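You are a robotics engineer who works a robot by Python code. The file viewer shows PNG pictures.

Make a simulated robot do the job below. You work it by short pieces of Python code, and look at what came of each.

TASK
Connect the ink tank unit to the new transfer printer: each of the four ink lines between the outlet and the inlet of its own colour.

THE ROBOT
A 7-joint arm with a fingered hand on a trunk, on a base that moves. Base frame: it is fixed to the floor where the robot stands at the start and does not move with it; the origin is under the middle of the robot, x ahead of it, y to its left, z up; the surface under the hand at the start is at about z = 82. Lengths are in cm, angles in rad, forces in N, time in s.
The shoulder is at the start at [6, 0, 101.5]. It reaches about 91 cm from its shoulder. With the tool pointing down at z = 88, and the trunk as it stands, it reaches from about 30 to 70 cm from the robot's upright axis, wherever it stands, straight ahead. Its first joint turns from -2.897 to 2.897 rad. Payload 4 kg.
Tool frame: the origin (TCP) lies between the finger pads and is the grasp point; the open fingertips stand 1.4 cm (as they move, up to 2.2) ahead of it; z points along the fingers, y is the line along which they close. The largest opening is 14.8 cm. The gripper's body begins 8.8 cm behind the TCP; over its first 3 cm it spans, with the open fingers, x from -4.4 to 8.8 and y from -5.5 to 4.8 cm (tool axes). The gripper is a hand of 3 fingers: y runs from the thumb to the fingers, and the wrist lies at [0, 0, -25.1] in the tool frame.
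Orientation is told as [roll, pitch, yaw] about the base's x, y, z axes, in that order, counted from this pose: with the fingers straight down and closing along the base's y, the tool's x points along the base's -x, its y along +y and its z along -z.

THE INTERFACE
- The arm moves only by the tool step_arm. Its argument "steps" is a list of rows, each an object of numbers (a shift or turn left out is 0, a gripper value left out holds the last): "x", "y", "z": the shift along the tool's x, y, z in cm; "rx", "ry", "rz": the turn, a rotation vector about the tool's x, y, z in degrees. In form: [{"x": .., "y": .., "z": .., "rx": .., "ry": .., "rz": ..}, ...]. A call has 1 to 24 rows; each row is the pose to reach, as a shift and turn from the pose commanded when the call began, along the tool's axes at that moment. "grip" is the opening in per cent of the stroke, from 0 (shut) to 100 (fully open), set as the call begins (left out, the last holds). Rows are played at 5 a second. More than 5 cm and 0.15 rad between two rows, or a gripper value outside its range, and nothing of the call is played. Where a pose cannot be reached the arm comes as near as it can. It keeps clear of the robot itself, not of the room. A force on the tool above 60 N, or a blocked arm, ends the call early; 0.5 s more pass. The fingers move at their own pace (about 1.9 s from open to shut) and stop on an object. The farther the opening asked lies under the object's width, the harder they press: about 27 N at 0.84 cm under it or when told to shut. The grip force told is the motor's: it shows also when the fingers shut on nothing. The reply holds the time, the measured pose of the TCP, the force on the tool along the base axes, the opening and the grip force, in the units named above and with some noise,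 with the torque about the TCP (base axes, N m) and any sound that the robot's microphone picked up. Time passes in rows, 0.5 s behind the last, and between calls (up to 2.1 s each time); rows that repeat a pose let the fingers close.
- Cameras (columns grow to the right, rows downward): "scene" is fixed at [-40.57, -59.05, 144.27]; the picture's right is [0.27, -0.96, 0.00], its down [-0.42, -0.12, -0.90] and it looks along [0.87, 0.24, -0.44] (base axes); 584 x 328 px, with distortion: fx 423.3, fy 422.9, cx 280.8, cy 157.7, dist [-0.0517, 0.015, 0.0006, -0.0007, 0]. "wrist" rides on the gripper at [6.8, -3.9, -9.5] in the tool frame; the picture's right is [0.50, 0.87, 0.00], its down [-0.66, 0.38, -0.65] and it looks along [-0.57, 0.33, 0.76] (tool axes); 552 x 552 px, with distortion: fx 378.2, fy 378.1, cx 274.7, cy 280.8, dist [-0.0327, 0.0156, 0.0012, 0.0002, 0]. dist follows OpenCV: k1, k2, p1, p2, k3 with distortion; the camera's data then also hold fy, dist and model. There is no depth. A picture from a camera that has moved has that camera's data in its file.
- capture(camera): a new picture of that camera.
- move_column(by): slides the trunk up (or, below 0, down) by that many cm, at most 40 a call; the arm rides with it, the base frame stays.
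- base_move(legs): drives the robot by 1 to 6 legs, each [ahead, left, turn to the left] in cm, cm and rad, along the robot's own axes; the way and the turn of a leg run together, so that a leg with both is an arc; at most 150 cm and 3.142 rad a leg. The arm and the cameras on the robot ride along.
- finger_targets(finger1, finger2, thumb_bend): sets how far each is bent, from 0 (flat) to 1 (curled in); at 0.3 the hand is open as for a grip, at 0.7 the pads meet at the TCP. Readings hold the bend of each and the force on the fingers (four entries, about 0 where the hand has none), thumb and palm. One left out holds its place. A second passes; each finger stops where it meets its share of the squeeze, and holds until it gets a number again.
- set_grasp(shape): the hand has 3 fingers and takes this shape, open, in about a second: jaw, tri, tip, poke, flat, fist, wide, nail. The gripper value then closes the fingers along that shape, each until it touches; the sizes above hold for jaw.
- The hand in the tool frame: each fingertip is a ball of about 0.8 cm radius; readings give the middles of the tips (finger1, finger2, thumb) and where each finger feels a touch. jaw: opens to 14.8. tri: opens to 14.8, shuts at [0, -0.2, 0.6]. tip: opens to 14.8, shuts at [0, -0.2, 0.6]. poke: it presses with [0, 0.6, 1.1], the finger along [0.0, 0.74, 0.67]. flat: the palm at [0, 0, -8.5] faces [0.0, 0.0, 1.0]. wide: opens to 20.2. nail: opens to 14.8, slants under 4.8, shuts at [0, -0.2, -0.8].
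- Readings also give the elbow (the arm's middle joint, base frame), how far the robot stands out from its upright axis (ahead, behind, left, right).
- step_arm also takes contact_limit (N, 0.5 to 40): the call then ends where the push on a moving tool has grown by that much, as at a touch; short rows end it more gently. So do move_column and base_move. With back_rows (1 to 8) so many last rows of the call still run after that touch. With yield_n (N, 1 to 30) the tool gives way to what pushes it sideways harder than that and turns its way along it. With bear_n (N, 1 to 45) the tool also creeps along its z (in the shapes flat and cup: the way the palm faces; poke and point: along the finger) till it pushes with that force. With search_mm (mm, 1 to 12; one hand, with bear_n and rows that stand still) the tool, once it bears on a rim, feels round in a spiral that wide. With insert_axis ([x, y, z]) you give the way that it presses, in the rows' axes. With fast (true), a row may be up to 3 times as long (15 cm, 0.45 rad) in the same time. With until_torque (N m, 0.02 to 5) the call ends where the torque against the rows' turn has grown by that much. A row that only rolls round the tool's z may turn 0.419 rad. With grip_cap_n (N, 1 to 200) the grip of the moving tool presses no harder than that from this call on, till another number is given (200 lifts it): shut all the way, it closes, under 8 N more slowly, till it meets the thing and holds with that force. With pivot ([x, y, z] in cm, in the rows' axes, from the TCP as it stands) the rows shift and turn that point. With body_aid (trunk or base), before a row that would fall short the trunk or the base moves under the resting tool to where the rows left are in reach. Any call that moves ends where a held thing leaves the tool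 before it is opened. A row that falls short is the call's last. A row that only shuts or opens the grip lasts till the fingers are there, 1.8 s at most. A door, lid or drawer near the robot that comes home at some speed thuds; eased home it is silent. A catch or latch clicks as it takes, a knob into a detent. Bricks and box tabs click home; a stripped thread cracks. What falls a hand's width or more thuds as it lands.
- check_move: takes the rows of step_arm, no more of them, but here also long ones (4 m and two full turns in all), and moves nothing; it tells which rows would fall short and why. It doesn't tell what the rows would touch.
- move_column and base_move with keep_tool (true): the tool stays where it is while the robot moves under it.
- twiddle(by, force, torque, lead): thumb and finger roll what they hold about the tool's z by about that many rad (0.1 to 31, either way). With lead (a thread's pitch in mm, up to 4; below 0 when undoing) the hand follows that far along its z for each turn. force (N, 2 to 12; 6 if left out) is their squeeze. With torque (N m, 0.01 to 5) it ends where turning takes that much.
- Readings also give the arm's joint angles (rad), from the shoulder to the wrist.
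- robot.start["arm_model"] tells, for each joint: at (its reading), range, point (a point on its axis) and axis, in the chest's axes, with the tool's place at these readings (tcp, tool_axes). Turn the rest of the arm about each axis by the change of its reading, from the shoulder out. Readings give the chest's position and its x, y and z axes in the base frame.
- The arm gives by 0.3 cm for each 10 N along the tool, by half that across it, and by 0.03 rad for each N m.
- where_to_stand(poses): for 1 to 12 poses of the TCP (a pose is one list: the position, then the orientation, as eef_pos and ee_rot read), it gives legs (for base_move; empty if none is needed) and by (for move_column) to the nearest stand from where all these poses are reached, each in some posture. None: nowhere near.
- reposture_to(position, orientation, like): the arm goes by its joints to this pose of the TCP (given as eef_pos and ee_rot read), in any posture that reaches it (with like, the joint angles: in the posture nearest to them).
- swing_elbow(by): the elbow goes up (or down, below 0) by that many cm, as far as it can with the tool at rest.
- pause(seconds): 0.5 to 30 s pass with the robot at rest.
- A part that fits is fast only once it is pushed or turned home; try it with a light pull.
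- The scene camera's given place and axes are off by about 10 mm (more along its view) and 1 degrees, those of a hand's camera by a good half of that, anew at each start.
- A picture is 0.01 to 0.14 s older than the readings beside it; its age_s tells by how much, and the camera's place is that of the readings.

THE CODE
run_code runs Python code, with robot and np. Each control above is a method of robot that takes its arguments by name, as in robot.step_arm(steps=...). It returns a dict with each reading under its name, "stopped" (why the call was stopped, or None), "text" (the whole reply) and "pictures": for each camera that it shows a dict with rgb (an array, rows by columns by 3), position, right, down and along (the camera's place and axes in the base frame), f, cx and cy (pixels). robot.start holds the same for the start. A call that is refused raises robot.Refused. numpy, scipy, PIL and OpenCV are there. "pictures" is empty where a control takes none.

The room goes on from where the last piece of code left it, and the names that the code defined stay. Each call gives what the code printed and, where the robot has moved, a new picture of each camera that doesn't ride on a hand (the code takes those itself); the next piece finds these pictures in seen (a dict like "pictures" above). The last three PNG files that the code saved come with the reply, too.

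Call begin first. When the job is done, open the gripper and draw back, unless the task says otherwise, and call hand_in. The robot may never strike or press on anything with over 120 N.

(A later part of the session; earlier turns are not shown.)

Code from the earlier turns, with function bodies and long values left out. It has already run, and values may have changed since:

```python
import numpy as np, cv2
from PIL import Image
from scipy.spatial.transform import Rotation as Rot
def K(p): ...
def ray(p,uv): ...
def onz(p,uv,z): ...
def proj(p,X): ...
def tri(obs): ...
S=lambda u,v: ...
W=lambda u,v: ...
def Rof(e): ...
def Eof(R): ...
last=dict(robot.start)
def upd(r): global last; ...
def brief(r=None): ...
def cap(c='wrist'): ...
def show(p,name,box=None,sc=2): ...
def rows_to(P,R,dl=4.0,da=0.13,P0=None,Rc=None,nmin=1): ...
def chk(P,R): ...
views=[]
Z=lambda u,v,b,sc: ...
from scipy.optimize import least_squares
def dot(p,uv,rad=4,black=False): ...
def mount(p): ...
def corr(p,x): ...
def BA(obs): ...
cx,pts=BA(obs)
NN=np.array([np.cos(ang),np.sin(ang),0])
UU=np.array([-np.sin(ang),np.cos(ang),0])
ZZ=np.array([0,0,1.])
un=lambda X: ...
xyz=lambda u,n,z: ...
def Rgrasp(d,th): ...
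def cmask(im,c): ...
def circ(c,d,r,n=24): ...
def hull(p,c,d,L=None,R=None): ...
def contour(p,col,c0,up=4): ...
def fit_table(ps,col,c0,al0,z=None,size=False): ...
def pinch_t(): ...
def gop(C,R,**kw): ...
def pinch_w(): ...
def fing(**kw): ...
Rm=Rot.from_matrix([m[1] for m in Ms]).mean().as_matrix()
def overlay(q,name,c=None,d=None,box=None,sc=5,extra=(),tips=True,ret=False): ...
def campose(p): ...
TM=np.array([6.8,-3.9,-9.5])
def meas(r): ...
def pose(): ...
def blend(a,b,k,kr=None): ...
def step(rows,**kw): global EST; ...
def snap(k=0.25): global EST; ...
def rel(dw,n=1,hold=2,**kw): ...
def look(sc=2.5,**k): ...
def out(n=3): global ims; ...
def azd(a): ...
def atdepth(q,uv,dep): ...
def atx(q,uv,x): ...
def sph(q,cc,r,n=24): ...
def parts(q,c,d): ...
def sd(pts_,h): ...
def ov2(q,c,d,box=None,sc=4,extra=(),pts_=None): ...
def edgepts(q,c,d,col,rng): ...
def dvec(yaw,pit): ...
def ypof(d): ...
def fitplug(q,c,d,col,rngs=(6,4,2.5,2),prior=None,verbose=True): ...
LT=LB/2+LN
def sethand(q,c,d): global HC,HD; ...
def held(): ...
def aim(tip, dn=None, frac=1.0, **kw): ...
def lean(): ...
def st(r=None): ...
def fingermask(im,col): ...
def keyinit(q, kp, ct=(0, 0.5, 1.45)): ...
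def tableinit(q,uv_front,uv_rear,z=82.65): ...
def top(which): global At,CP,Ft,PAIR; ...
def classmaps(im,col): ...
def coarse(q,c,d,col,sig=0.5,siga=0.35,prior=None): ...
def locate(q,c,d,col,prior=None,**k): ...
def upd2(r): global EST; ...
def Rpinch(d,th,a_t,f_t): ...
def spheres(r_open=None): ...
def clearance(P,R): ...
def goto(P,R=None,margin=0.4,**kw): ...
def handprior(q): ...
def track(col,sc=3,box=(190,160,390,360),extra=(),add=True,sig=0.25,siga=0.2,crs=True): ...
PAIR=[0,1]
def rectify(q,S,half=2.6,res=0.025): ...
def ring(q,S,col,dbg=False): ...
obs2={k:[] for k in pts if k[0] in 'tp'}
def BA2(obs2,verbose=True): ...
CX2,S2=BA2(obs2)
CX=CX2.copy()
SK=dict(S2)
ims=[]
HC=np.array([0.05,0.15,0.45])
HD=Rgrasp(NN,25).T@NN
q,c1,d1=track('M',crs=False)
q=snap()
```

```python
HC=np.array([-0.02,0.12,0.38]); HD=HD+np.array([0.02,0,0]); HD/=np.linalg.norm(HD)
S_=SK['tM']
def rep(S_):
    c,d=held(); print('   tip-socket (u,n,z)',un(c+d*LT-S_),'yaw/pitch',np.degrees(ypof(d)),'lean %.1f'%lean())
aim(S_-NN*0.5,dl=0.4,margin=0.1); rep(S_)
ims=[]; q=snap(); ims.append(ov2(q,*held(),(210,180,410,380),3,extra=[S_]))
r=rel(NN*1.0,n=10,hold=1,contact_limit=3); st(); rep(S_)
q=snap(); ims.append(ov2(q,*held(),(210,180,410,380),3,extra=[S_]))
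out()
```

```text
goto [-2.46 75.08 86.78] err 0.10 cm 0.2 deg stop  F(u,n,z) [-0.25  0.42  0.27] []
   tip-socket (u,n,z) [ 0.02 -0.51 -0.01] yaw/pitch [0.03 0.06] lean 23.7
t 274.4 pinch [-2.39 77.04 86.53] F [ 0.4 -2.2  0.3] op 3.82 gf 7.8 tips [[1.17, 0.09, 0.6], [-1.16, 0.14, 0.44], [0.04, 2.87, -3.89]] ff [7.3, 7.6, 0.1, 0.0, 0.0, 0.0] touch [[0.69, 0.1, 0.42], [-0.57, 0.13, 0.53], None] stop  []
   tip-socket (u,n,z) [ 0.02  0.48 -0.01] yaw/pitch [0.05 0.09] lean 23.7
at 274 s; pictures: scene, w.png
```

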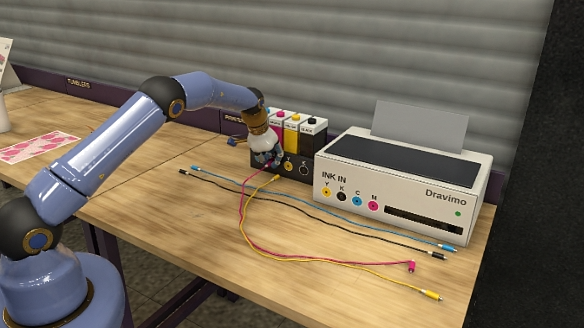

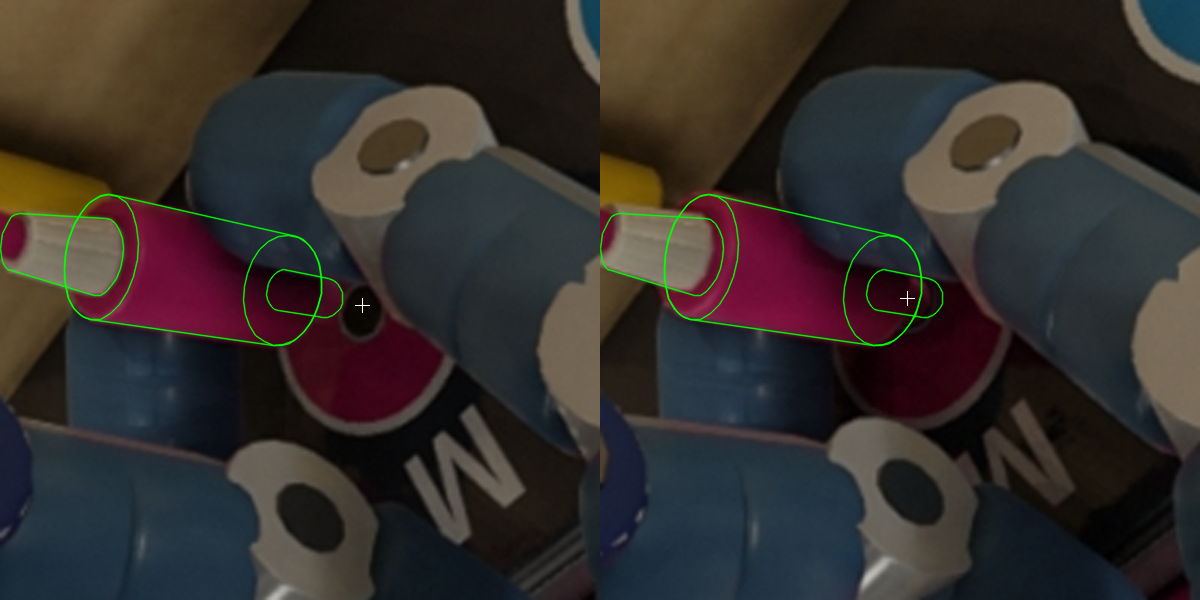

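```python
def bright(q,box,sc=8,g=0.55,c=None,d=None,extra=()):
    q2=dict(q); a=q['rgb'].astype(float)/255; q2['rgb']=(np.clip(a**g*1.25,0,1)*255).astype(np.uint8); return ov2(q2,c,d,box,sc,extra=extra)
Image.fromarray(np.hstack([bright(corr(v,CX),(270,225,380,335),8,extra=[S_]) for v in views[-2:]])).save('w.png')
```

```text
at 274 s; pictures: w.png
```

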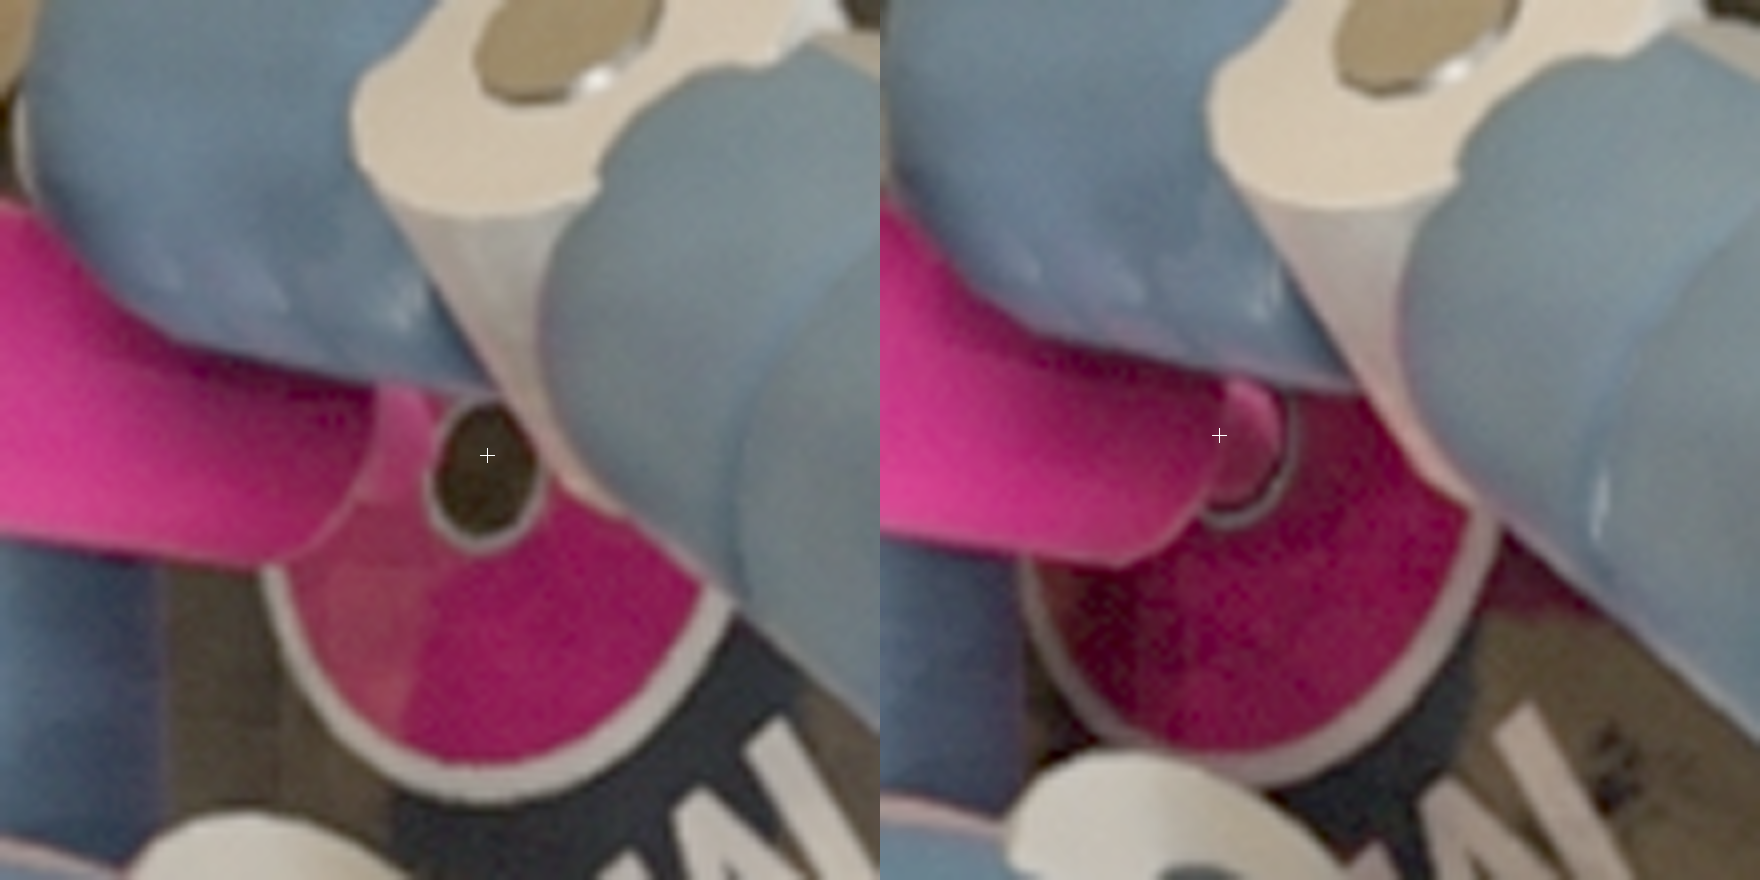

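```python
ims=[]
for i in range(4):
    r=rel(NN*0.2,n=2,hold=2,contact_limit=8); st(); rep(S_)
    q=snap(); ims.append(bright(q,(200,180,400,380),3,extra=[S_]))
    F=-np.array(r.get('mean force',r['ft_force']))@NN
    if F>12 or 'click' in r['text']: break
print(r['text']); out(2)
```

```text
t 275.4 pinch [-2.37 77.22 86.54] F [ 0.07 -3.69 -0.34] op 3.86 gf 8.0 tips [[1.17, 0.09, 0.6], [-1.07, -0.01, 0.49], [0.04, 2.87, -3.89]] ff [7.2, 7.8, 0.0, 0.1, 0.0, 0.1] touch [[0.71, 0.16, 0.49], [-0.61, 0.05, 0.5], None] stop  []
   tip-socket (u,n,z) [ 0.04  0.67 -0.01] yaw/pitch [0.06 0.1 ] lean 23.7
t 276.4 pinch [-2.39 77.37 86.56] F [ 0.06 -5.24 -0.5 ] op 3.9 gf 7.7 tips [[1.2, 0.05, 0.61], [-1.1, -0.1, 0.54], [0.04, 2.87, -3.89]] ff [7.3, 8.0, 0.1, 0.0, 0.1, 0.0] touch [[0.67, -0.01, 0.44], [-0.55, 0.01, 0.41], None] stop  []
   tip-socket (u,n,z) [0.02 0.82 0.01] yaw/pitch [0.08 0.08] lean 23.7
t 277.4 pinch [-2.35 77.55 86.52] F [-0.26 -5.42 -0.19] op 3.89 gf 8.3 tips [[1.2, 0.05, 0.61], [-1.0, -0.16, 0.46], [0.04, 2.87, -3.89]] ff [7.0, 7.9, 0.0, 0.0, 0.0, 0.1] touch [[0.75, -0.05, 0.39], [-0.46, -0.04, 0.41], None] stop  []
   tip-socket (u,n,z) [ 0.06  1.   -0.03] yaw/pitch [0.08 0.01] lean 23.6
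t 278.4 pinch [-2.36 77.69 86.47] F [-0.69 -6.05 -1.36] op 3.89 gf 7.3 tips [[1.2, 0.05, 0.61], [-0.92, -0.28, 0.37], [0.04, 2.87, -3.89]] ff [7.0, 7.9, 0.0, 0.0, 0.1, 0.0] touch [[0.75, 0.04, 0.28], [-0.35, -0.08, 0.31], None] stop  []
   tip-socket (u,n,z) [ 0.05  1.14 -0.07] yaw/pitch [ 0.06 -0.02] lean 23.6
time_s: 278.4
eef_pos: [72.93, -23.69, 86.61]
ee_rot: [0.412, 0.002, -1.796]
ft_force: [-5.4, 1.6, -0.8]
mean force: [-6.0, 1.02, -1.36]
torque: [0.0, 0.03, 0.03]
opening: 3.89
gripper_force: 7.3
shape: fingers
bend: [0.68, 0.71, 1.0]
finger forces: [7.0, 7.9, 0.0, 0.0, 0.1, 0.0]
fingertips: [[1.2, 0.05, 0.61], [-0.92, -0.28, 0.37], [0.04, 2.87, -3.89]]
touch: [[0.75, 0.04, 0.28], [-0.35, -0.08, 0.31], -]
joint angles: [0.497, 0.974, 0.297, 0.981, -0.251, 0.806, -0.014]
elbow: [32.76, -13.33, 117.47]
joints allow a turn about the tool's z of: [3.491, -3.316]
trunk travel left (down, up): [-44.9, 14.1]
robot x, y, heading: [0.01, 0.41, 0.0]
stands out: [75.6, 28.5, 31.8, 28.8]
chest position: [0.01, -0.03, 101.36]
chest axes: [[1.0, 0.0, 0.0003], [0.0, 1.0, -0.0001], [-0.0003, 0.0001, 1.0]]
at 278 s; pictures: scene, w.png
```

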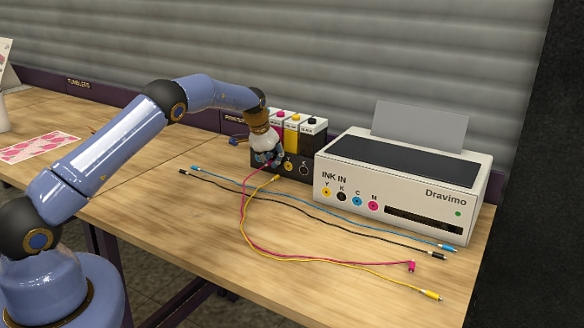

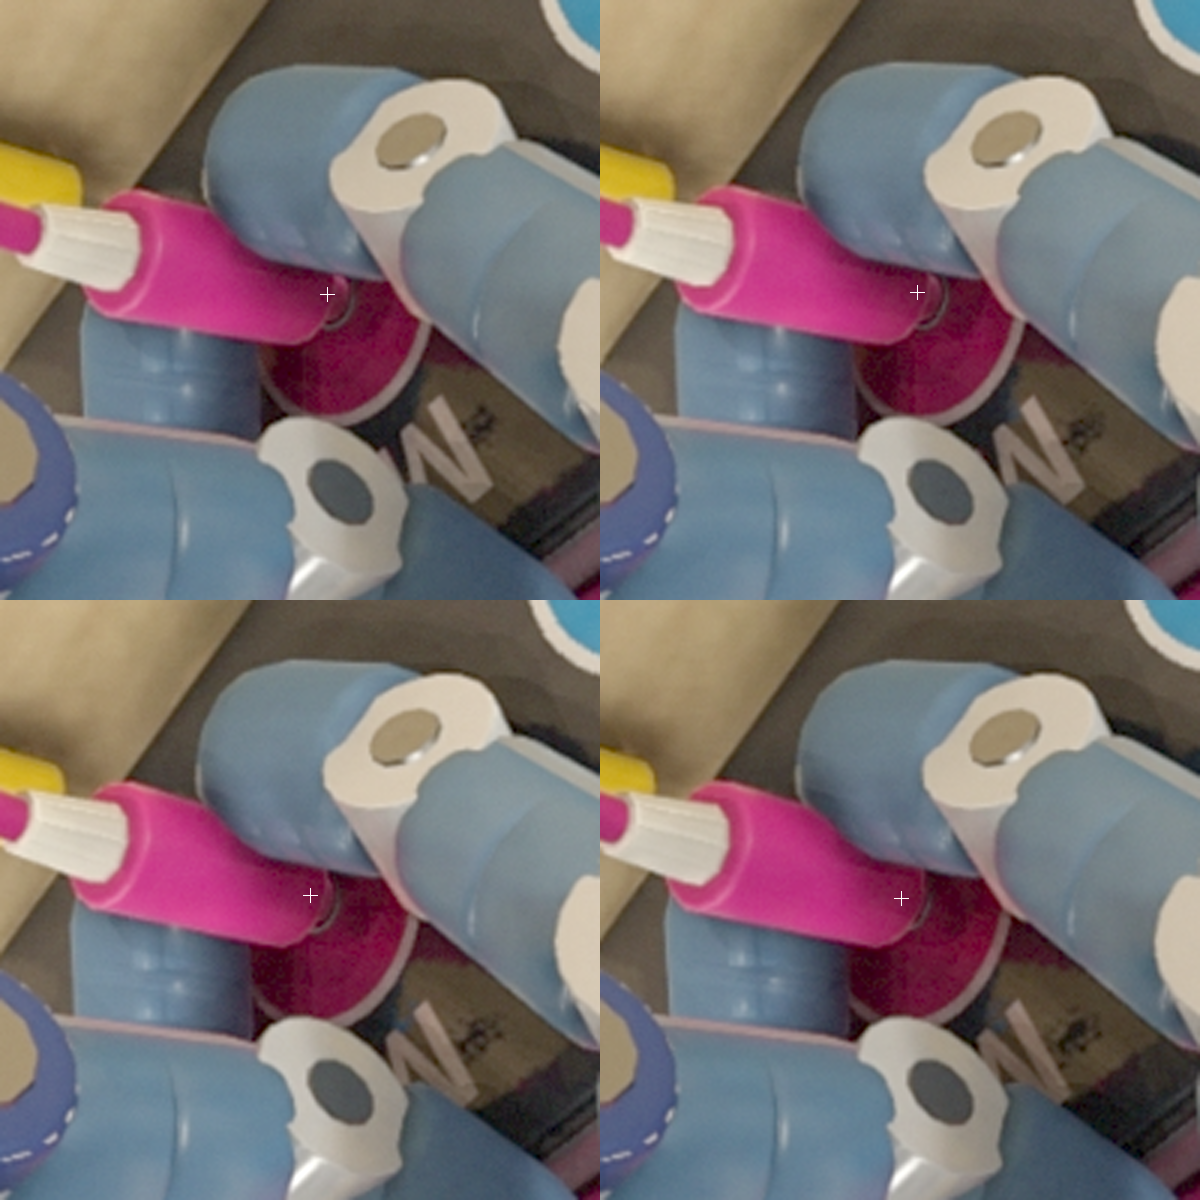

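```python
def sockprior(q,S_,w=0.06):
    t=q['tips'][PAIR]; m=q['P']+q['R']@(t[0]+t[1])/2; a=q['R']@(t[0]-t[1]); a/=np.linalg.norm(a)
    def pr(c,d):
        X=c+d*((S_-c)@NN)/(d@NN); e=c-m; e=e-d*(e@d)
        return np.array([(X-S_)@UU/w,(X-S_)[2]/w,e@a/0.15])
    return pr
def viewfix(q,keys):
    # shift the camera so that the seen rings lie on the sockets
    ds=[]
    for k in keys:
        o=ring(q,SK[k],k[1])
        if o is not None and o[2]>0.3 and abs(o[1]-1.385)<0.04 and o[3]<0.025: ds.append((o[0]-SK[k],o[2]**3))
    if not ds: return q,None
    e=sum(a*w for a,w in ds)/sum(w for a,w in ds); q=dict(q); q['position']=q['position']-e; q['P']=q['P']-e
    return q,un(e)
TK=['tK','tY','tM','tC']; PK=['pY','pK','pC','pM']
o=[]; cc,dd=S_-NN*2.0,NN
for v in views[-5:]:
    q,e=viewfix(corr(v,CX),TK); q2=dict(q); q2['rgb']=(np.clip((q['rgb']/255.)**0.6*1.2,0,1)*255).astype(np.uint8)
    cc,dd,E=fitplug(q2,cc,dd,'M',rngs=(5,3,2,2),prior=sockprior(q,S_)); print('   fix',e,'depth %.2f'%((cc+dd*LT-S_)@NN))
    o.append(ov2(q2,cc,dd,(195,215,345,335),4,pts_=E))
Image.fromarray(np.hstack([o[0],o[2],o[4]])).save('w.png')
```

```text
fit M centre [-2.34 76.06 86.45] tool [ 0.09 -0.08  0.16] yaw -1.9 pitch -0.1 tip [-2.42 78.31 86.44] med 0.25 [78, 16, 83]
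   fix [0.01 0.   0.13] depth 0.21
fit M centre [-2.29 76.08 86.52] tool [ 0.14 -0.19  0.07] yaw -3.6 pitch -2.6 tip [-2.43 78.33 86.42] med 0.21 [69, 14, 84]
   fix [-0.02  0.    0.11] depth 0.23
fit M centre [-2.26 76.11 86.5 ] tool [ 0.17 -0.29  0.02] yaw -4.5 pitch -2.3 tip [-2.44 78.35 86.41] med 0.25 [69, 15, 85]
   fix [-0.01  0.    0.17] depth 0.25
fit M centre [-2.23 76.17 86.47] tool [ 0.22 -0.37 -0.06] yaw -5.3 pitch -1.5 tip [-2.44 78.41 86.41] med 0.24 [71, 16, 87]
   fix [ 0.01 -0.    0.17] depth 0.31
fit M centre [-2.2  76.24 86.54] tool [ 0.28 -0.4  -0.17] yaw -5.7 pitch -2.6 tip [-2.42 78.47 86.43] med 0.25 [80, 11, 89]
   fix [0.07 0.   0.14] depth 0.38
at 278 s; pictures: w.png
```

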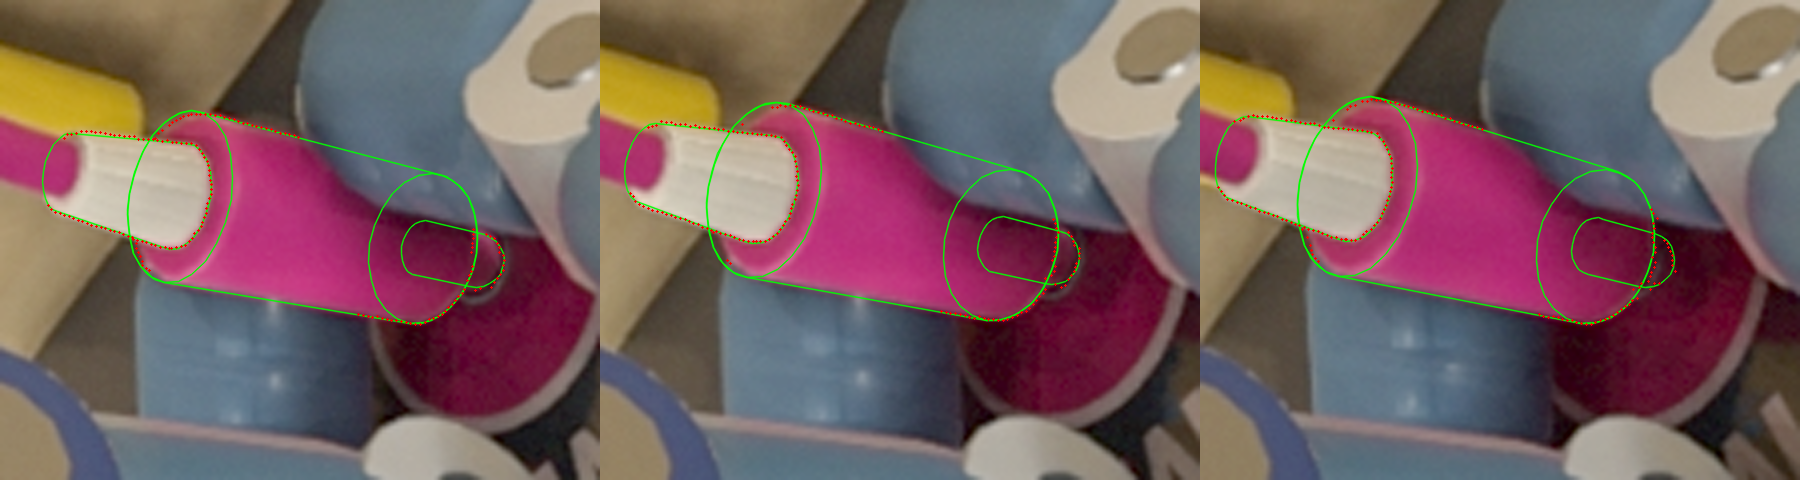

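```python
def relpose(dw,rw=(0,0,0),pivot=None,n=2,hold=2,**kw):
    P,R=pose(); Rw=Rot.from_rotvec(np.array(rw,float)).as_matrix(); pv=P if pivot is None else pivot
    rows=rows_to(pv+Rw@(P-pv)+dw,Rw@R,nmin=n)
    return step(rows+[rows[-1]]*hold,**kw)
def tipsmid():
    P,R=pose(); t=np.array(last['fingertips'])[PAIR]; return P+R@(t[0]+t[1])/2
def brighten(q):
    q2=dict(q); q2['rgb']=(np.clip((q['rgb']/255.)**0.6*1.2,0,1)*255).astype(np.uint8); return q2
def depthfit(col,key,box=(175,200,355,340),sc=3.3):
    global cc,dd
    S_=SK[key]; q,e=viewfix(snap(),TK if key[0]=='t' else PK); q2=brighten(q)
    cc,dd,E=fitplug(q2,cc,dd,col,rngs=(5,3,2,2),prior=sockprior(q,S_),verbose=False); dep=(cc+dd*LT-S_)@NN
    r=last; print('  depth %.2f yaw %.1f pitch %.1f'%(dep,*np.degrees(ypof(dd))),'fix',e,'F',un(np.array(r.get('mean force',r['ft_force']))),'ff',r['finger forces'][:2],'tips',r['fingertips'][:2],'touch',r.get('touch'),r['stopped'],[l for l in r['text'].split('\n') if any(w in l.lower() for w in ('sound','heard','click','thud'))])
    ims.append(ov2(q2,cc,dd,box,sc,pts_=E)); return dep
ims=[]
relpose(-UU*0.2,-UU*np.radians(4),tipsmid()); print(lean()); depthfit('M','tM')
for i in range(2):
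    rel(NN*0.25,n=2,hold=3); depthfit('M','tM')
out()
```

```text
27.554206550509612
  depth 0.41 yaw -4.2 pitch -3.1 fix [-0.05  0.    0.09] F [ 0.61 -3.71 -1.78] ff [7.6, 7.1] tips [[1.2, 0.05, 0.61], [-0.92, -0.28, 0.37]] touch [[0.76, 0.08, 0.44], [-0.29, -0.11, 0.28], None] None []
  depth 0.48 yaw -3.8 pitch -2.4 fix [-0.01  0.    0.16] F [ 0.45 -7.04 -2.09] ff [7.3, 7.3] tips [[1.13, -0.09, 0.58], [-0.76, -0.34, 0.3]] touch [[0.82, -0.05, 0.41], [-0.28, -0.24, 0.23], None] None []
  depth 0.56 yaw -3.3 pitch -4.2 fix [0.03 0.   0.17] F [ 0.07 -8.81 -3.39] ff [7.7, 8.6] tips [[1.19, -0.19, 0.62], [-0.82, -0.45, 0.33]] touch [[0.77, -0.09, 0.28], [-0.28, -0.26, 0.2], None] None []
at 282 s; pictures: scene, w.png
```

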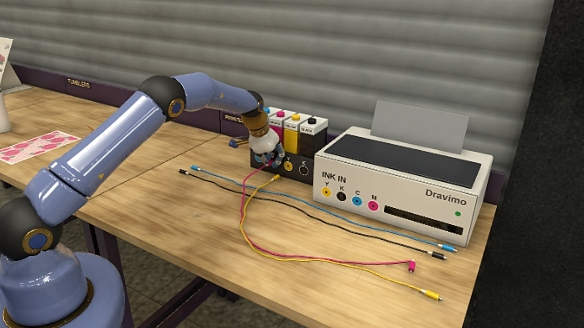

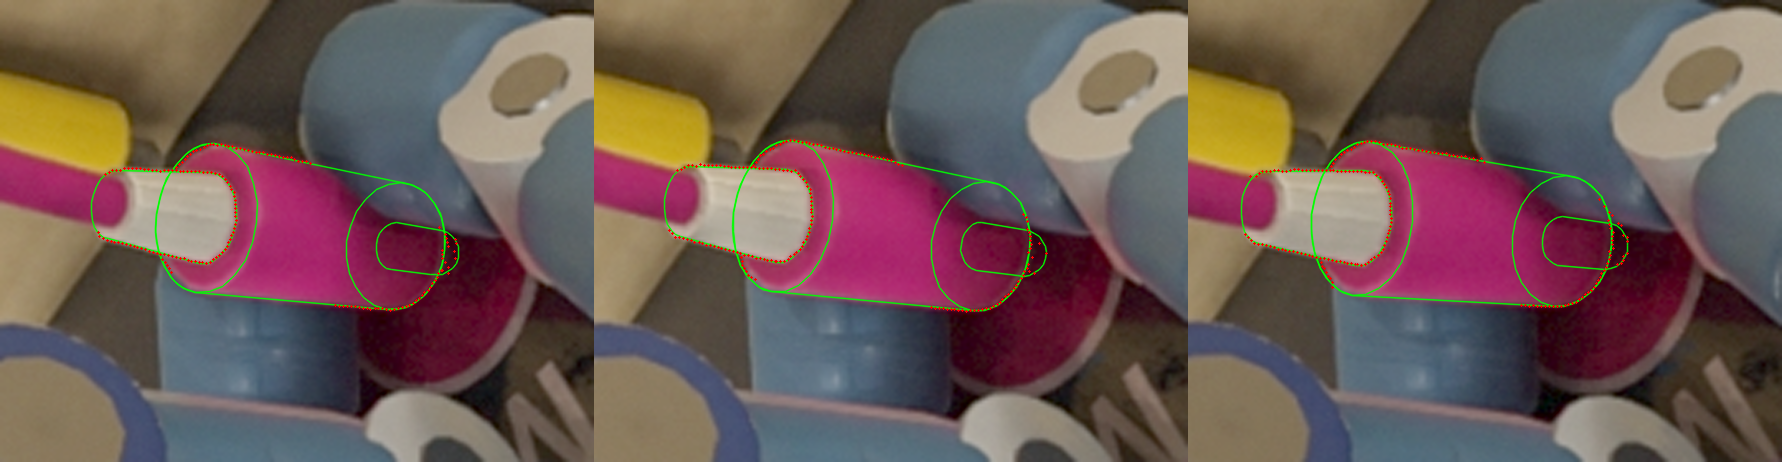

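```python
rel(-ZZ*0.25,n=2,hold=3); depthfit('M','tM')
for i in range(2):
    rel(NN*0.2-ZZ*0.06,n=2,hold=3); dep=depthfit('M','tM')
    if dep>0.9 or 'click' in last['text']: break
out()
```

```text
depth 0.45 yaw -4.3 pitch -2.4 fix [0.03 0.   0.05] F [ 0.37 -8.43  0.05] ff [7.7, 10.3] tips [[1.19, -0.19, 0.62], [-0.73, -0.38, 0.18]] touch [[0.79, -0.11, 0.35], [-0.16, -0.34, 0.11], None] None []
  depth 0.55 yaw -4.3 pitch -1.9 fix [ 0.03 -0.    0.14] F [  0.17 -11.27   1.47] ff [9.2, 11.9] tips [[1.19, -0.19, 0.62], [-0.72, -0.46, 0.14]] touch [[0.77, -0.13, 0.33], [-0.19, -0.43, 0.17], None] None []
  depth 0.56 yaw -4.6 pitch -2.1 fix [ 0.01 -0.    0.09] F [  0.87 -14.56   1.63] ff [10.9, 13.4] tips [[1.3, -0.25, 0.56], [-0.67, -0.56, 0.2]] touch [[0.78, -0.22, 0.34], [-0.05, -0.44, 0.07], None] None []
at 285 s; pictures: scene, w.png
```

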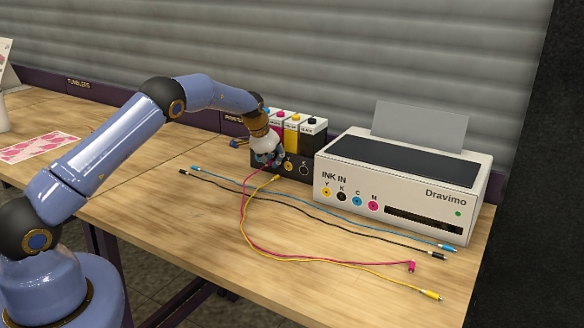

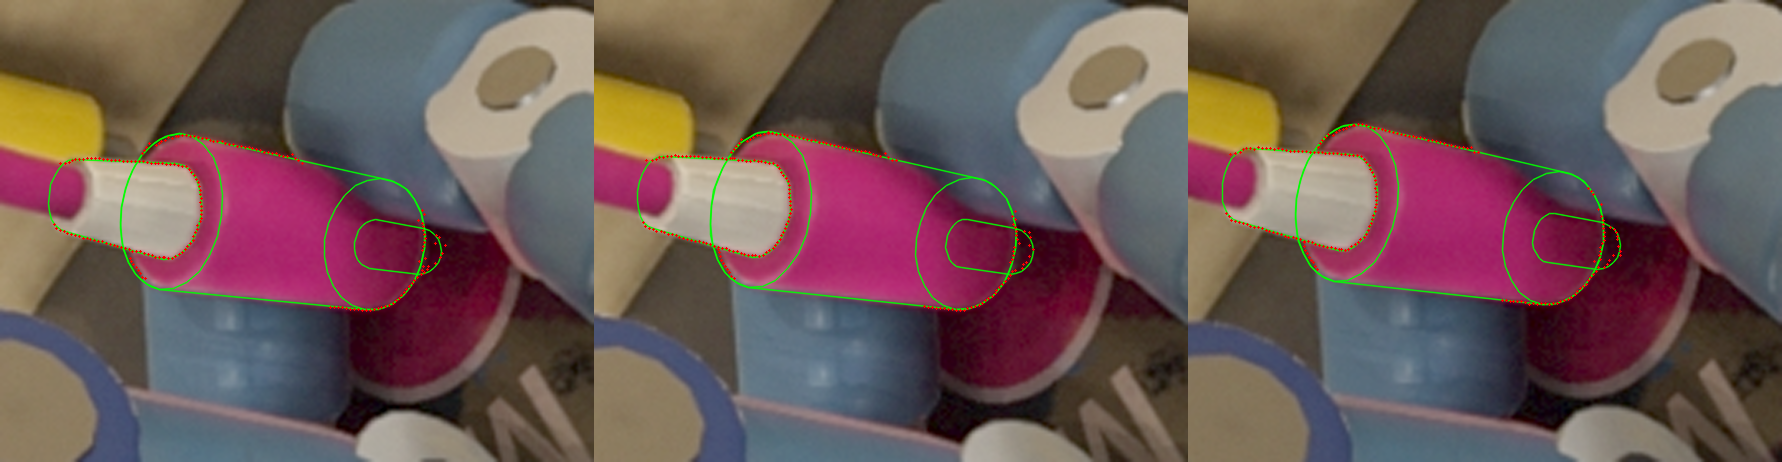

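```python
for dw in [-UU*0.2,-UU*0.15+ZZ*0.1,UU*0.2]:
    rel(dw,n=2,hold=3); dep=depthfit('M','tM'); print('    T',un(np.array(last['torque'])*100))
    if dep>0.9 or 'click' in last['text']: break
out()
```

```text
depth 0.52 yaw -4.3 pitch -2.2 fix [-0.1 -0.   0.1] F [  2.   -14.74   1.59] ff [11.5, 14.0] tips [[1.3, -0.25, 0.56], [-0.58, -0.78, 0.1]] touch [[0.75, -0.3, 0.39], [-0.1, -0.47, 0.13], None] None []
    T [-13.48  -3.37   0.  ]
  depth 0.50 yaw -4.1 pitch -2.3 fix [-0.14  0.    0.18] F [  4.04 -13.65   0.91] ff [11.3, 13.1] tips [[1.3, -0.25, 0.56], [-0.58, -0.78, 0.1]] touch [[0.86, -0.26, 0.28], [-0.1, -0.51, -0.03], None] None []
    T [-11.56  -3.93   3.  ]
  depth 0.47 yaw -4.3 pitch -2.4 fix [ 0.02 -0.    0.16] F [  0.96 -13.1   -0.31] ff [10.2, 13.6] tips [[1.3, -0.25, 0.56], [-0.58, -0.78, 0.1]] touch [[0.93, -0.28, 0.31], [-0.13, -0.43, 0.07], None] None []
    T [-12.36   0.47  -4.  ]
at 289 s; pictures: scene, w.png
```

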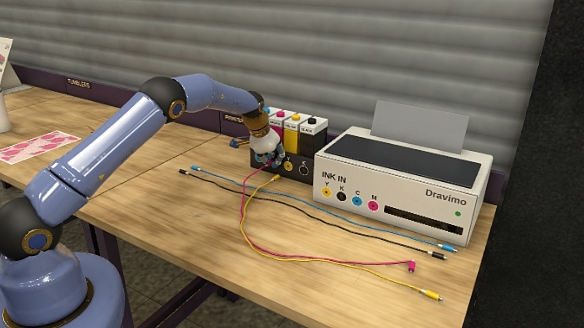

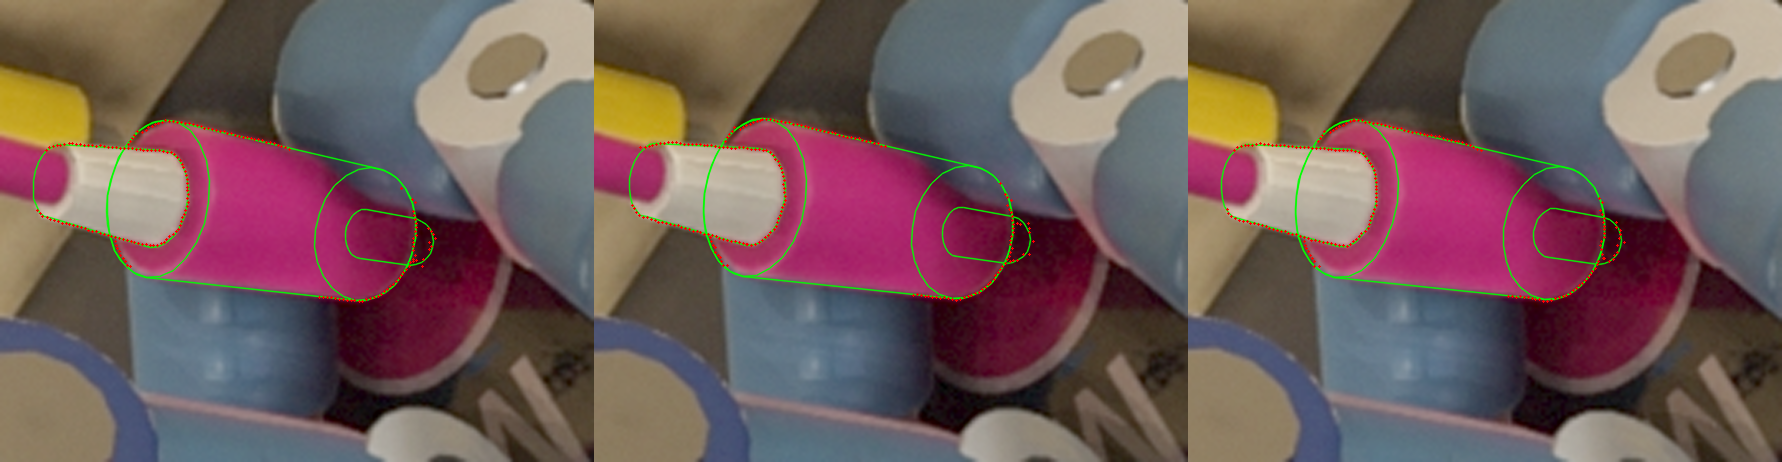

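```python
def unload(tol=0.8,k=0.07,nmax=6):
    for i in range(nmax):
        F=np.array(last.get('mean force',last['ft_force']))
        if np.linalg.norm(F)<tol and i>0: break
        rel(np.clip(F*k,-0.5,0.5),n=1,hold=3); print('   F',un(np.array(last.get('mean force',last['ft_force']))),'T',un(np.array(last['torque'])*100))
unload(); depthfit('M','tM')
fing(finger1=0.62,finger2=0.62); st()
rel(-NN*2+ZZ*3.5,n=4); q=snap(); ims.append(cv2.resize(brighten(q)['rgb'],(ims[0].shape[0],ims[0].shape[0])))
Image.fromarray(ims[0]).save('w0.png'); ims=[]
q,e=viewfix(q,TK); q2=brighten(q); cc,dd,E=fitplug(q2,cc,dd,'M',rngs=(5,3,2,2)); print(e,(cc+dd*LT-S_)@NN)
Image.fromarray(ov2(q2,cc,dd,(200,100,450,350),4,pts_=E)).save('w.png')
```

```text
F [ 0.16 -4.64 -0.85] T [ 0.68 -1.24  0.  ]
   F [-0.08 -1.46 -1.19] T [-3.16 -0.12  0.  ]
   F [ 0.65 -0.4   0.46] T [-0.68  1.24 -3.  ]
   F [-0.14 -0.14 -1.31] T [ 2.32 -2.76 -1.  ]
   F [-0.26 -1.01 -0.27] T [-4.24  3.32 -1.  ]
   F [0.51 0.14 0.25] T [-0.96  0.28  4.  ]
  depth -0.08 yaw -7.2 pitch -6.4 fix [0.02 0.   0.1 ] F [0.51 0.14 0.25] ff [6.8, 6.5] tips [[1.25, 0.29, 0.72], [-0.73, 0.04, 0.49]] touch [[0.73, 0.35, 0.42], [-0.17, 0.07, 0.32], None] None []
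{'finger1': 0.62, 'finger2': 0.62} -> [0.62, 0.64, 1.0] [[1.9, 0.86, 0.9], [-2.1, 0.58, 0.34], [0.03, 2.78, -3.95]] [1.6, 11.5, 0.0, 0.0, 0.0, 0.0] gf 6.8 F [-10.0, 8.8, -1.3] None
t 295.6 pinch [-2.52 77.72 86.06] F [ 1.56 -5.38 -0.7 ] op 3.96 gf 6.8 tips [[1.9, 0.86, 0.9], [-2.1, 0.58, 0.34], [0.03, 2.78, -3.95]] ff [1.6, 11.5, 0.0, 0.0, 0.0, 0.0] touch [[2.22, 1.58, 1.23], [-3.65, 2.33, -0.59], None] stop  []
fit M centre [-2.28 76.37 86.38] tool [ 0.37 -0.04  0.86] yaw -4.1 pitch 0.8 tip [-2.44 78.61 86.41] med 0.25 [143, 10, 78]
[-0.04  0.    0.15] 0.5127333223275683
at 296 s; pictures: scene, w0.png, w.png
```

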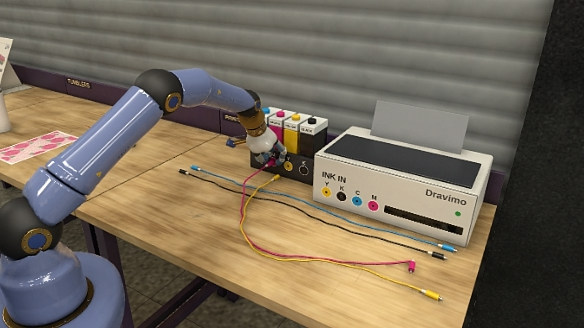

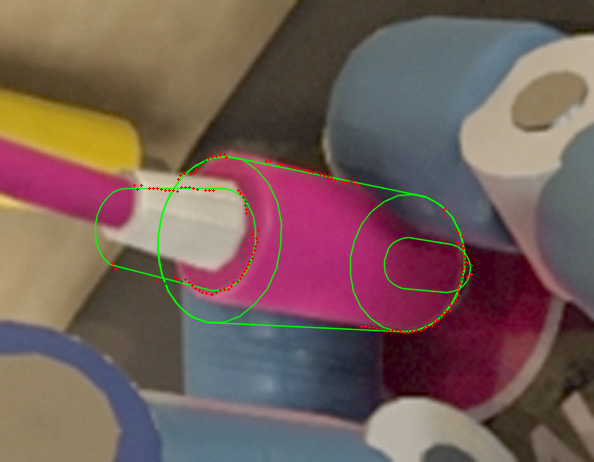

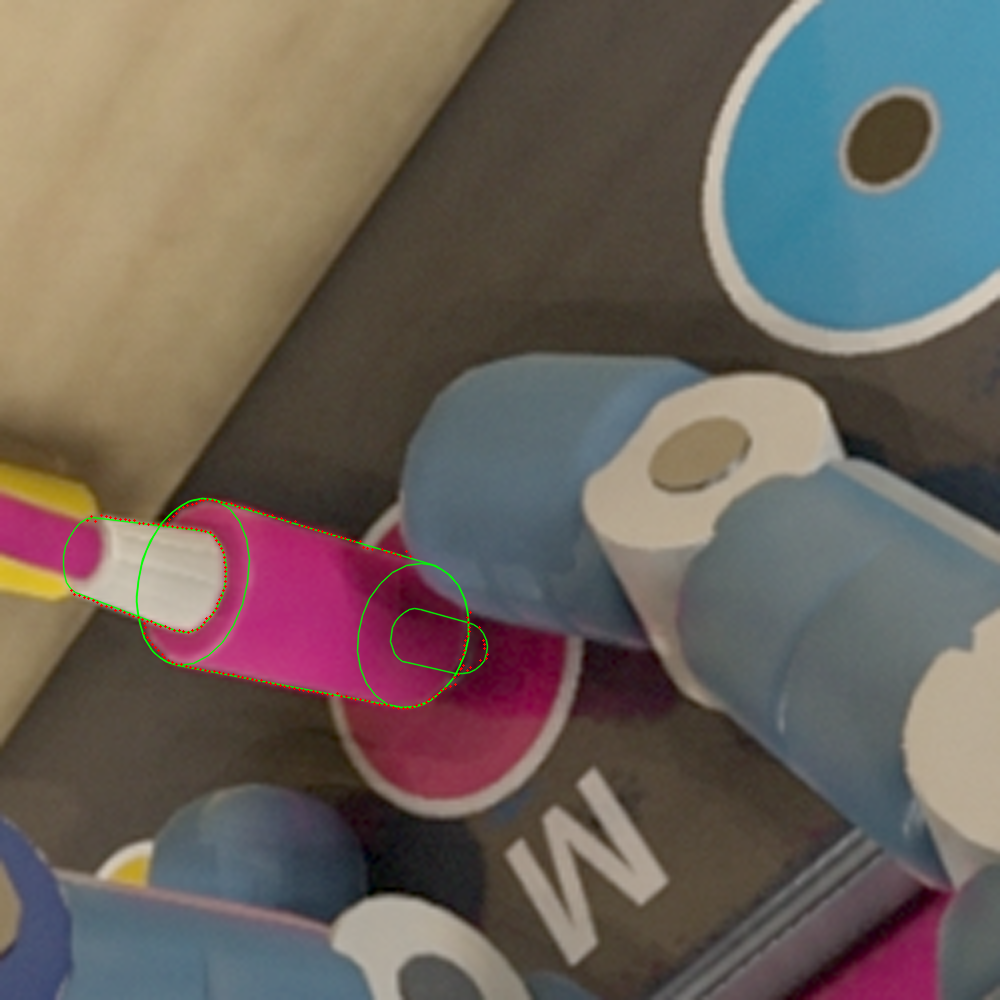

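```python
st(); P,R=pose()
goto(P-NN*1.5+ZZ*3,R)
def Rlook(along,down):
    a=np.array(along,float); a/=np.linalg.norm(a); dn=np.array(down,float); dn-=a*(dn@a); dn/=np.linalg.norm(dn)
    return np.stack([np.cross(dn,a),dn,a],1)@Rm.T
step([{}]*3,grip=50) if False else None
P,R=pose(); goto(P-NN*3+ZZ*2,R)
# camera to the left of the plug, near the face
Rn=Rgrasp(azd(-16.2+50),22); Pn=xyz(-2.5,71.0,92)
print(clearance(Pn,Rn),un(Pn+Rn@TM))
goto(Pn,Rn); q,e=viewfix(snap(),TK); print(e)
Image.fromarray(ov2(brighten(q),None,None,(0,0,552,552),2,extra=[S_])).save('w.png')
```

```text
t 296.4 pinch [-2.66 77.   87.15] F [-0.26 -2.32  2.  ] op 3.9 gf 1.3 tips [[2.08, 0.73, 0.69], [-2.2, 0.92, 0.51], [0.01, 2.74, -3.73]] ff [0.1, 2.6, 0.0, 0.0, 0.1, 0.1] touch [None, [-3.65, 2.62, -0.58], None] stop stopped in row 3: the held thing left the tool; the commanded pose is  []
goto [-2.71 74.52 90.31] err 0.12 cm 0.4 deg stop  F(u,n,z) [-0.07 -0.06  0.06] []
goto [-2.69 71.53 92.3 ] err 0.25 cm 0.2 deg stop  F(u,n,z) [ 0.07 -0.58  0.16] []
(np.float64(1.9181185726546233), 'f2mid-tank') [-3.63 61.18 99.35]
goto [-2.5 71.  92. ] err 0.13 cm 0.3 deg stop  F(u,n,z) [ 0.37 -0.33  0.14] []
[0.04 0.   0.05]
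at 301 s; pictures: scene, w.png
```

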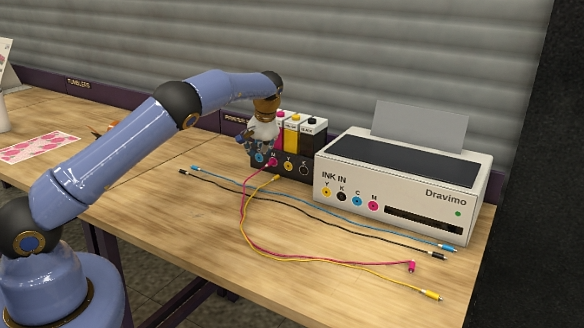

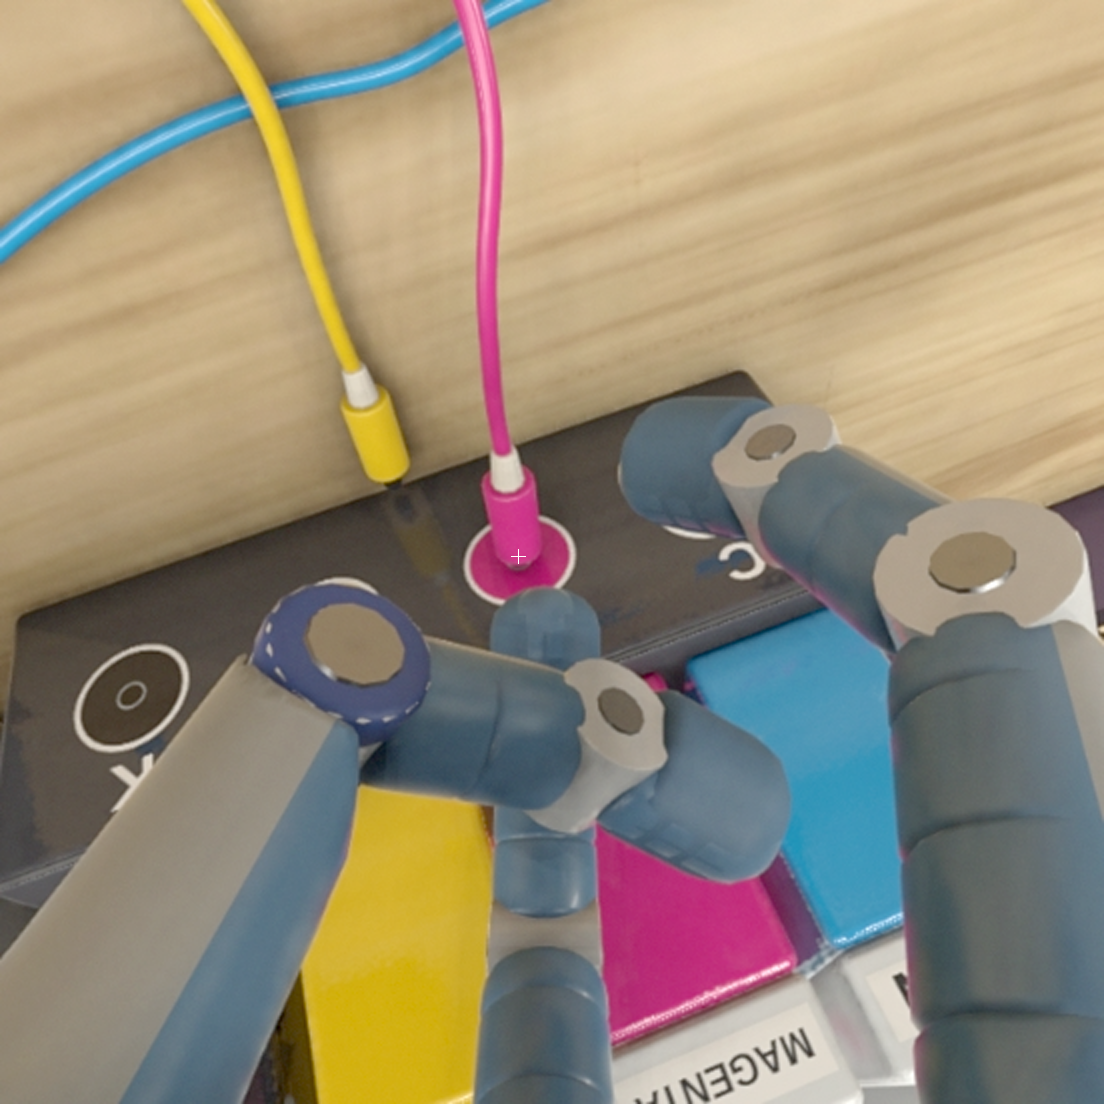

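```python
def holeprior(S_,w=0.04):
    def pr(c,d):
        X=c+d*((S_-c)@NN)/(d@NN); return np.array([(X-S_)@UU/w,(X-S_)[2]/w])
    return pr
q2=brighten(q); cc,dd,E=fitplug(q2,S_-NN*1.75,NN,'M',rngs=(4,3,2,2),prior=holeprior(S_)); print('depth',(cc+dd*LT-S_)@NN)
Image.fromarray(np.hstack([ov2(q2,None,None,(220,215,300,310),10),ov2(q2,cc,dd,(220,215,300,310),10,pts_=E)])).save('w.png')
```

```text
fit M centre [-2.3  76.36 86.47] tool [-3.94  1.3   6.41] yaw -4.2 pitch 0.5 tip [-2.47 78.6  86.49] med 0.24 [100, 7, 34]
depth 0.5066475731589584
at 301 s; pictures: w.png
```

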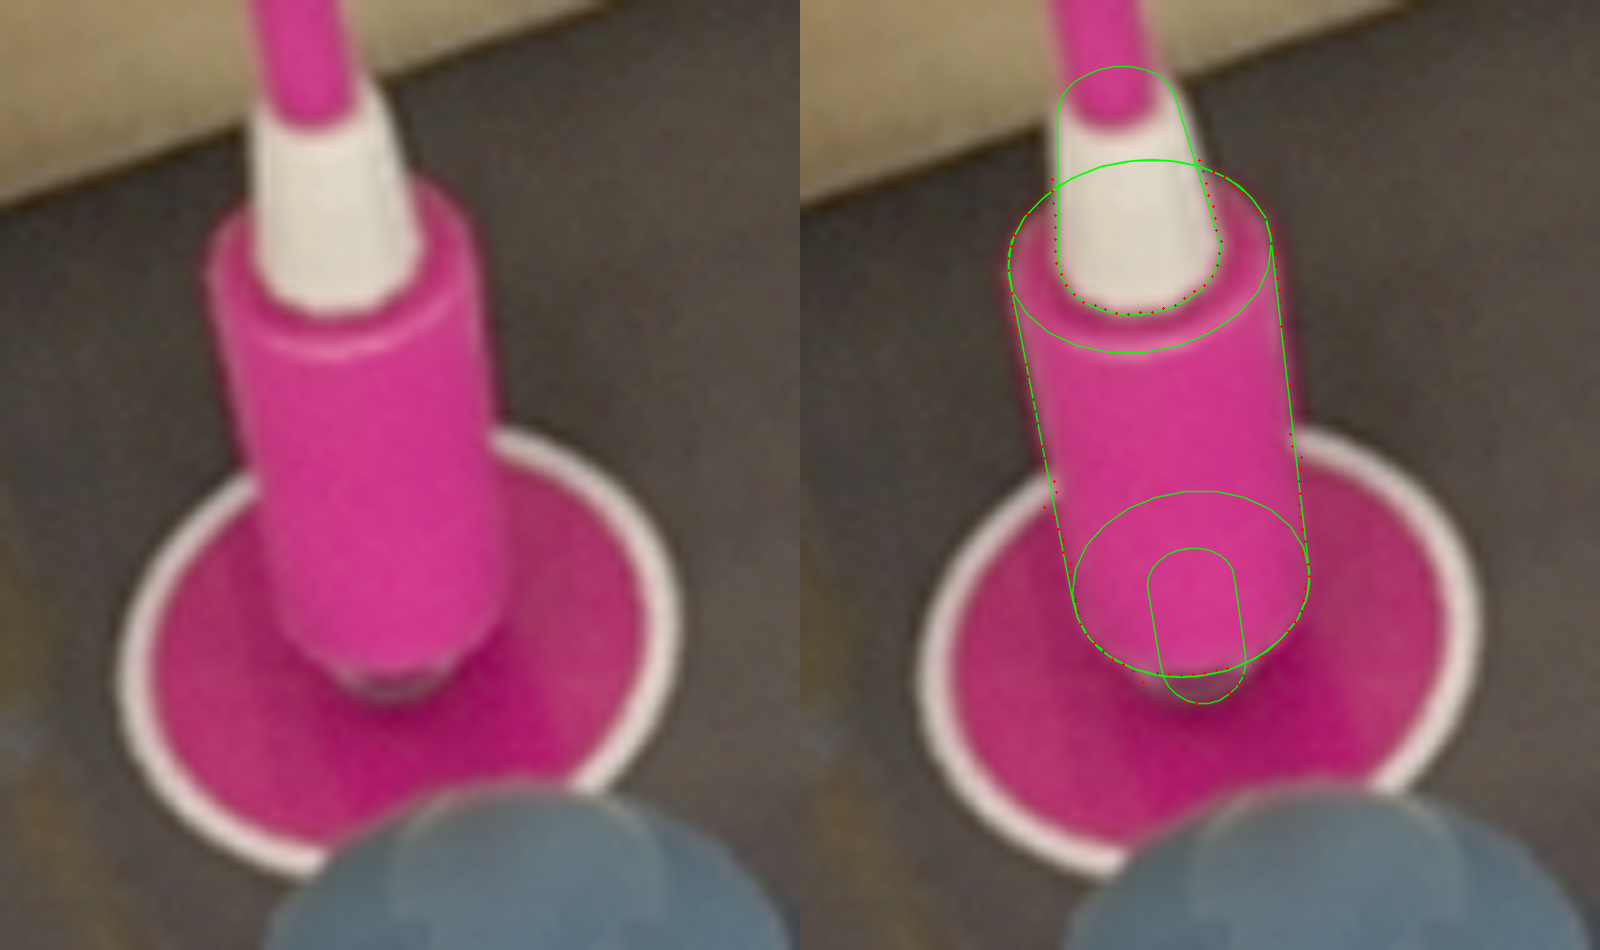

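```python
P,R=pose(); goto(xyz(-2.5,66,95),R)
step([{}]*3,grip=30,grip_cap_n=200); upd(robot.set_grasp(shape='tip')) if last['shape']!='tip' else None
step([{}]*4,grip=24); print(last['shape'],last['fingertips'])
top('f1'); CP=np.array([0,0,0.6]); Rg=Rgrasp(NN,72)
G=cc-dd*0.75
print(chk(G-Rg@CP,Rg), clearance(G-Rg@CP,Rg))
gop(G-NN*4+ZZ*7,Rg); print(last['joint angles'],last['elbow'])
gop(G-NN*0.5+ZZ*2.5,Rg)
gop(G,Rg,dl=0.5,contact_limit=2,margin=0.2); st(); print(last['joint angles'],last['elbow'])
q,e=viewfix(snap(),TK); print(e); Image.fromarray(ov2(brighten(q),cc,dd,(130,100,430,400),3,extra=[S_])).save('w.png')
```

```text
goto [-2.5 66.  95. ] err 0.24 cm 0.2 deg stop  F(u,n,z) [ 0.16 -0.63  0.48] []
tip [[2.15, 1.39, 0.57], [-2.23, 1.33, 0.62], [0.0, -2.56, 0.62]]
every row is in reach
fingertips at the last pose, as now bent (base frame): [[72.8, -23.3, 88.8], [71.0, -25.1, 85.2], [72.3, -20.9, 85.2]] (np.float64(0.7764272235043933), 'f1-tank')
goto [-2.25 71.04 93.65] err 0.14 cm 0.3 deg stop  F(u,n,z) [-0.15  0.21  0.1 ] []
[1.307, 1.222, 1.323, 2.005, 0.339, -0.841, -0.311] [17.82, -29.87, 112.19]
goto [-2.25 74.54 89.15] err 0.23 cm 0.3 deg stop  F(u,n,z) [ 0.06  0.48 -0.1 ] []
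goto [-2.25 75.04 86.65] err 0.23 cm 0.3 deg stop  F(u,n,z) [-0.23 -0.22  0.59] []
t 310.8 pinch [-2.2  75.61 86.45] F [-0.23 -0.22  0.59] op 3.57 gf 0.0 tips [[2.15, 1.39, 0.57], [-2.23, 1.33, 0.62], [-0.04, -2.63, 0.62]] ff [0.0, 0.1, 0.1, 0.0, 0.0, 0.0] touch None stop  []
[1.199, 1.398, 1.223, 1.826, 0.171, -0.81, -0.295] [21.29, -29.88, 106.17]
[-0.04 -0.    0.  ]
at 311 s; pictures: scene, w.png
```

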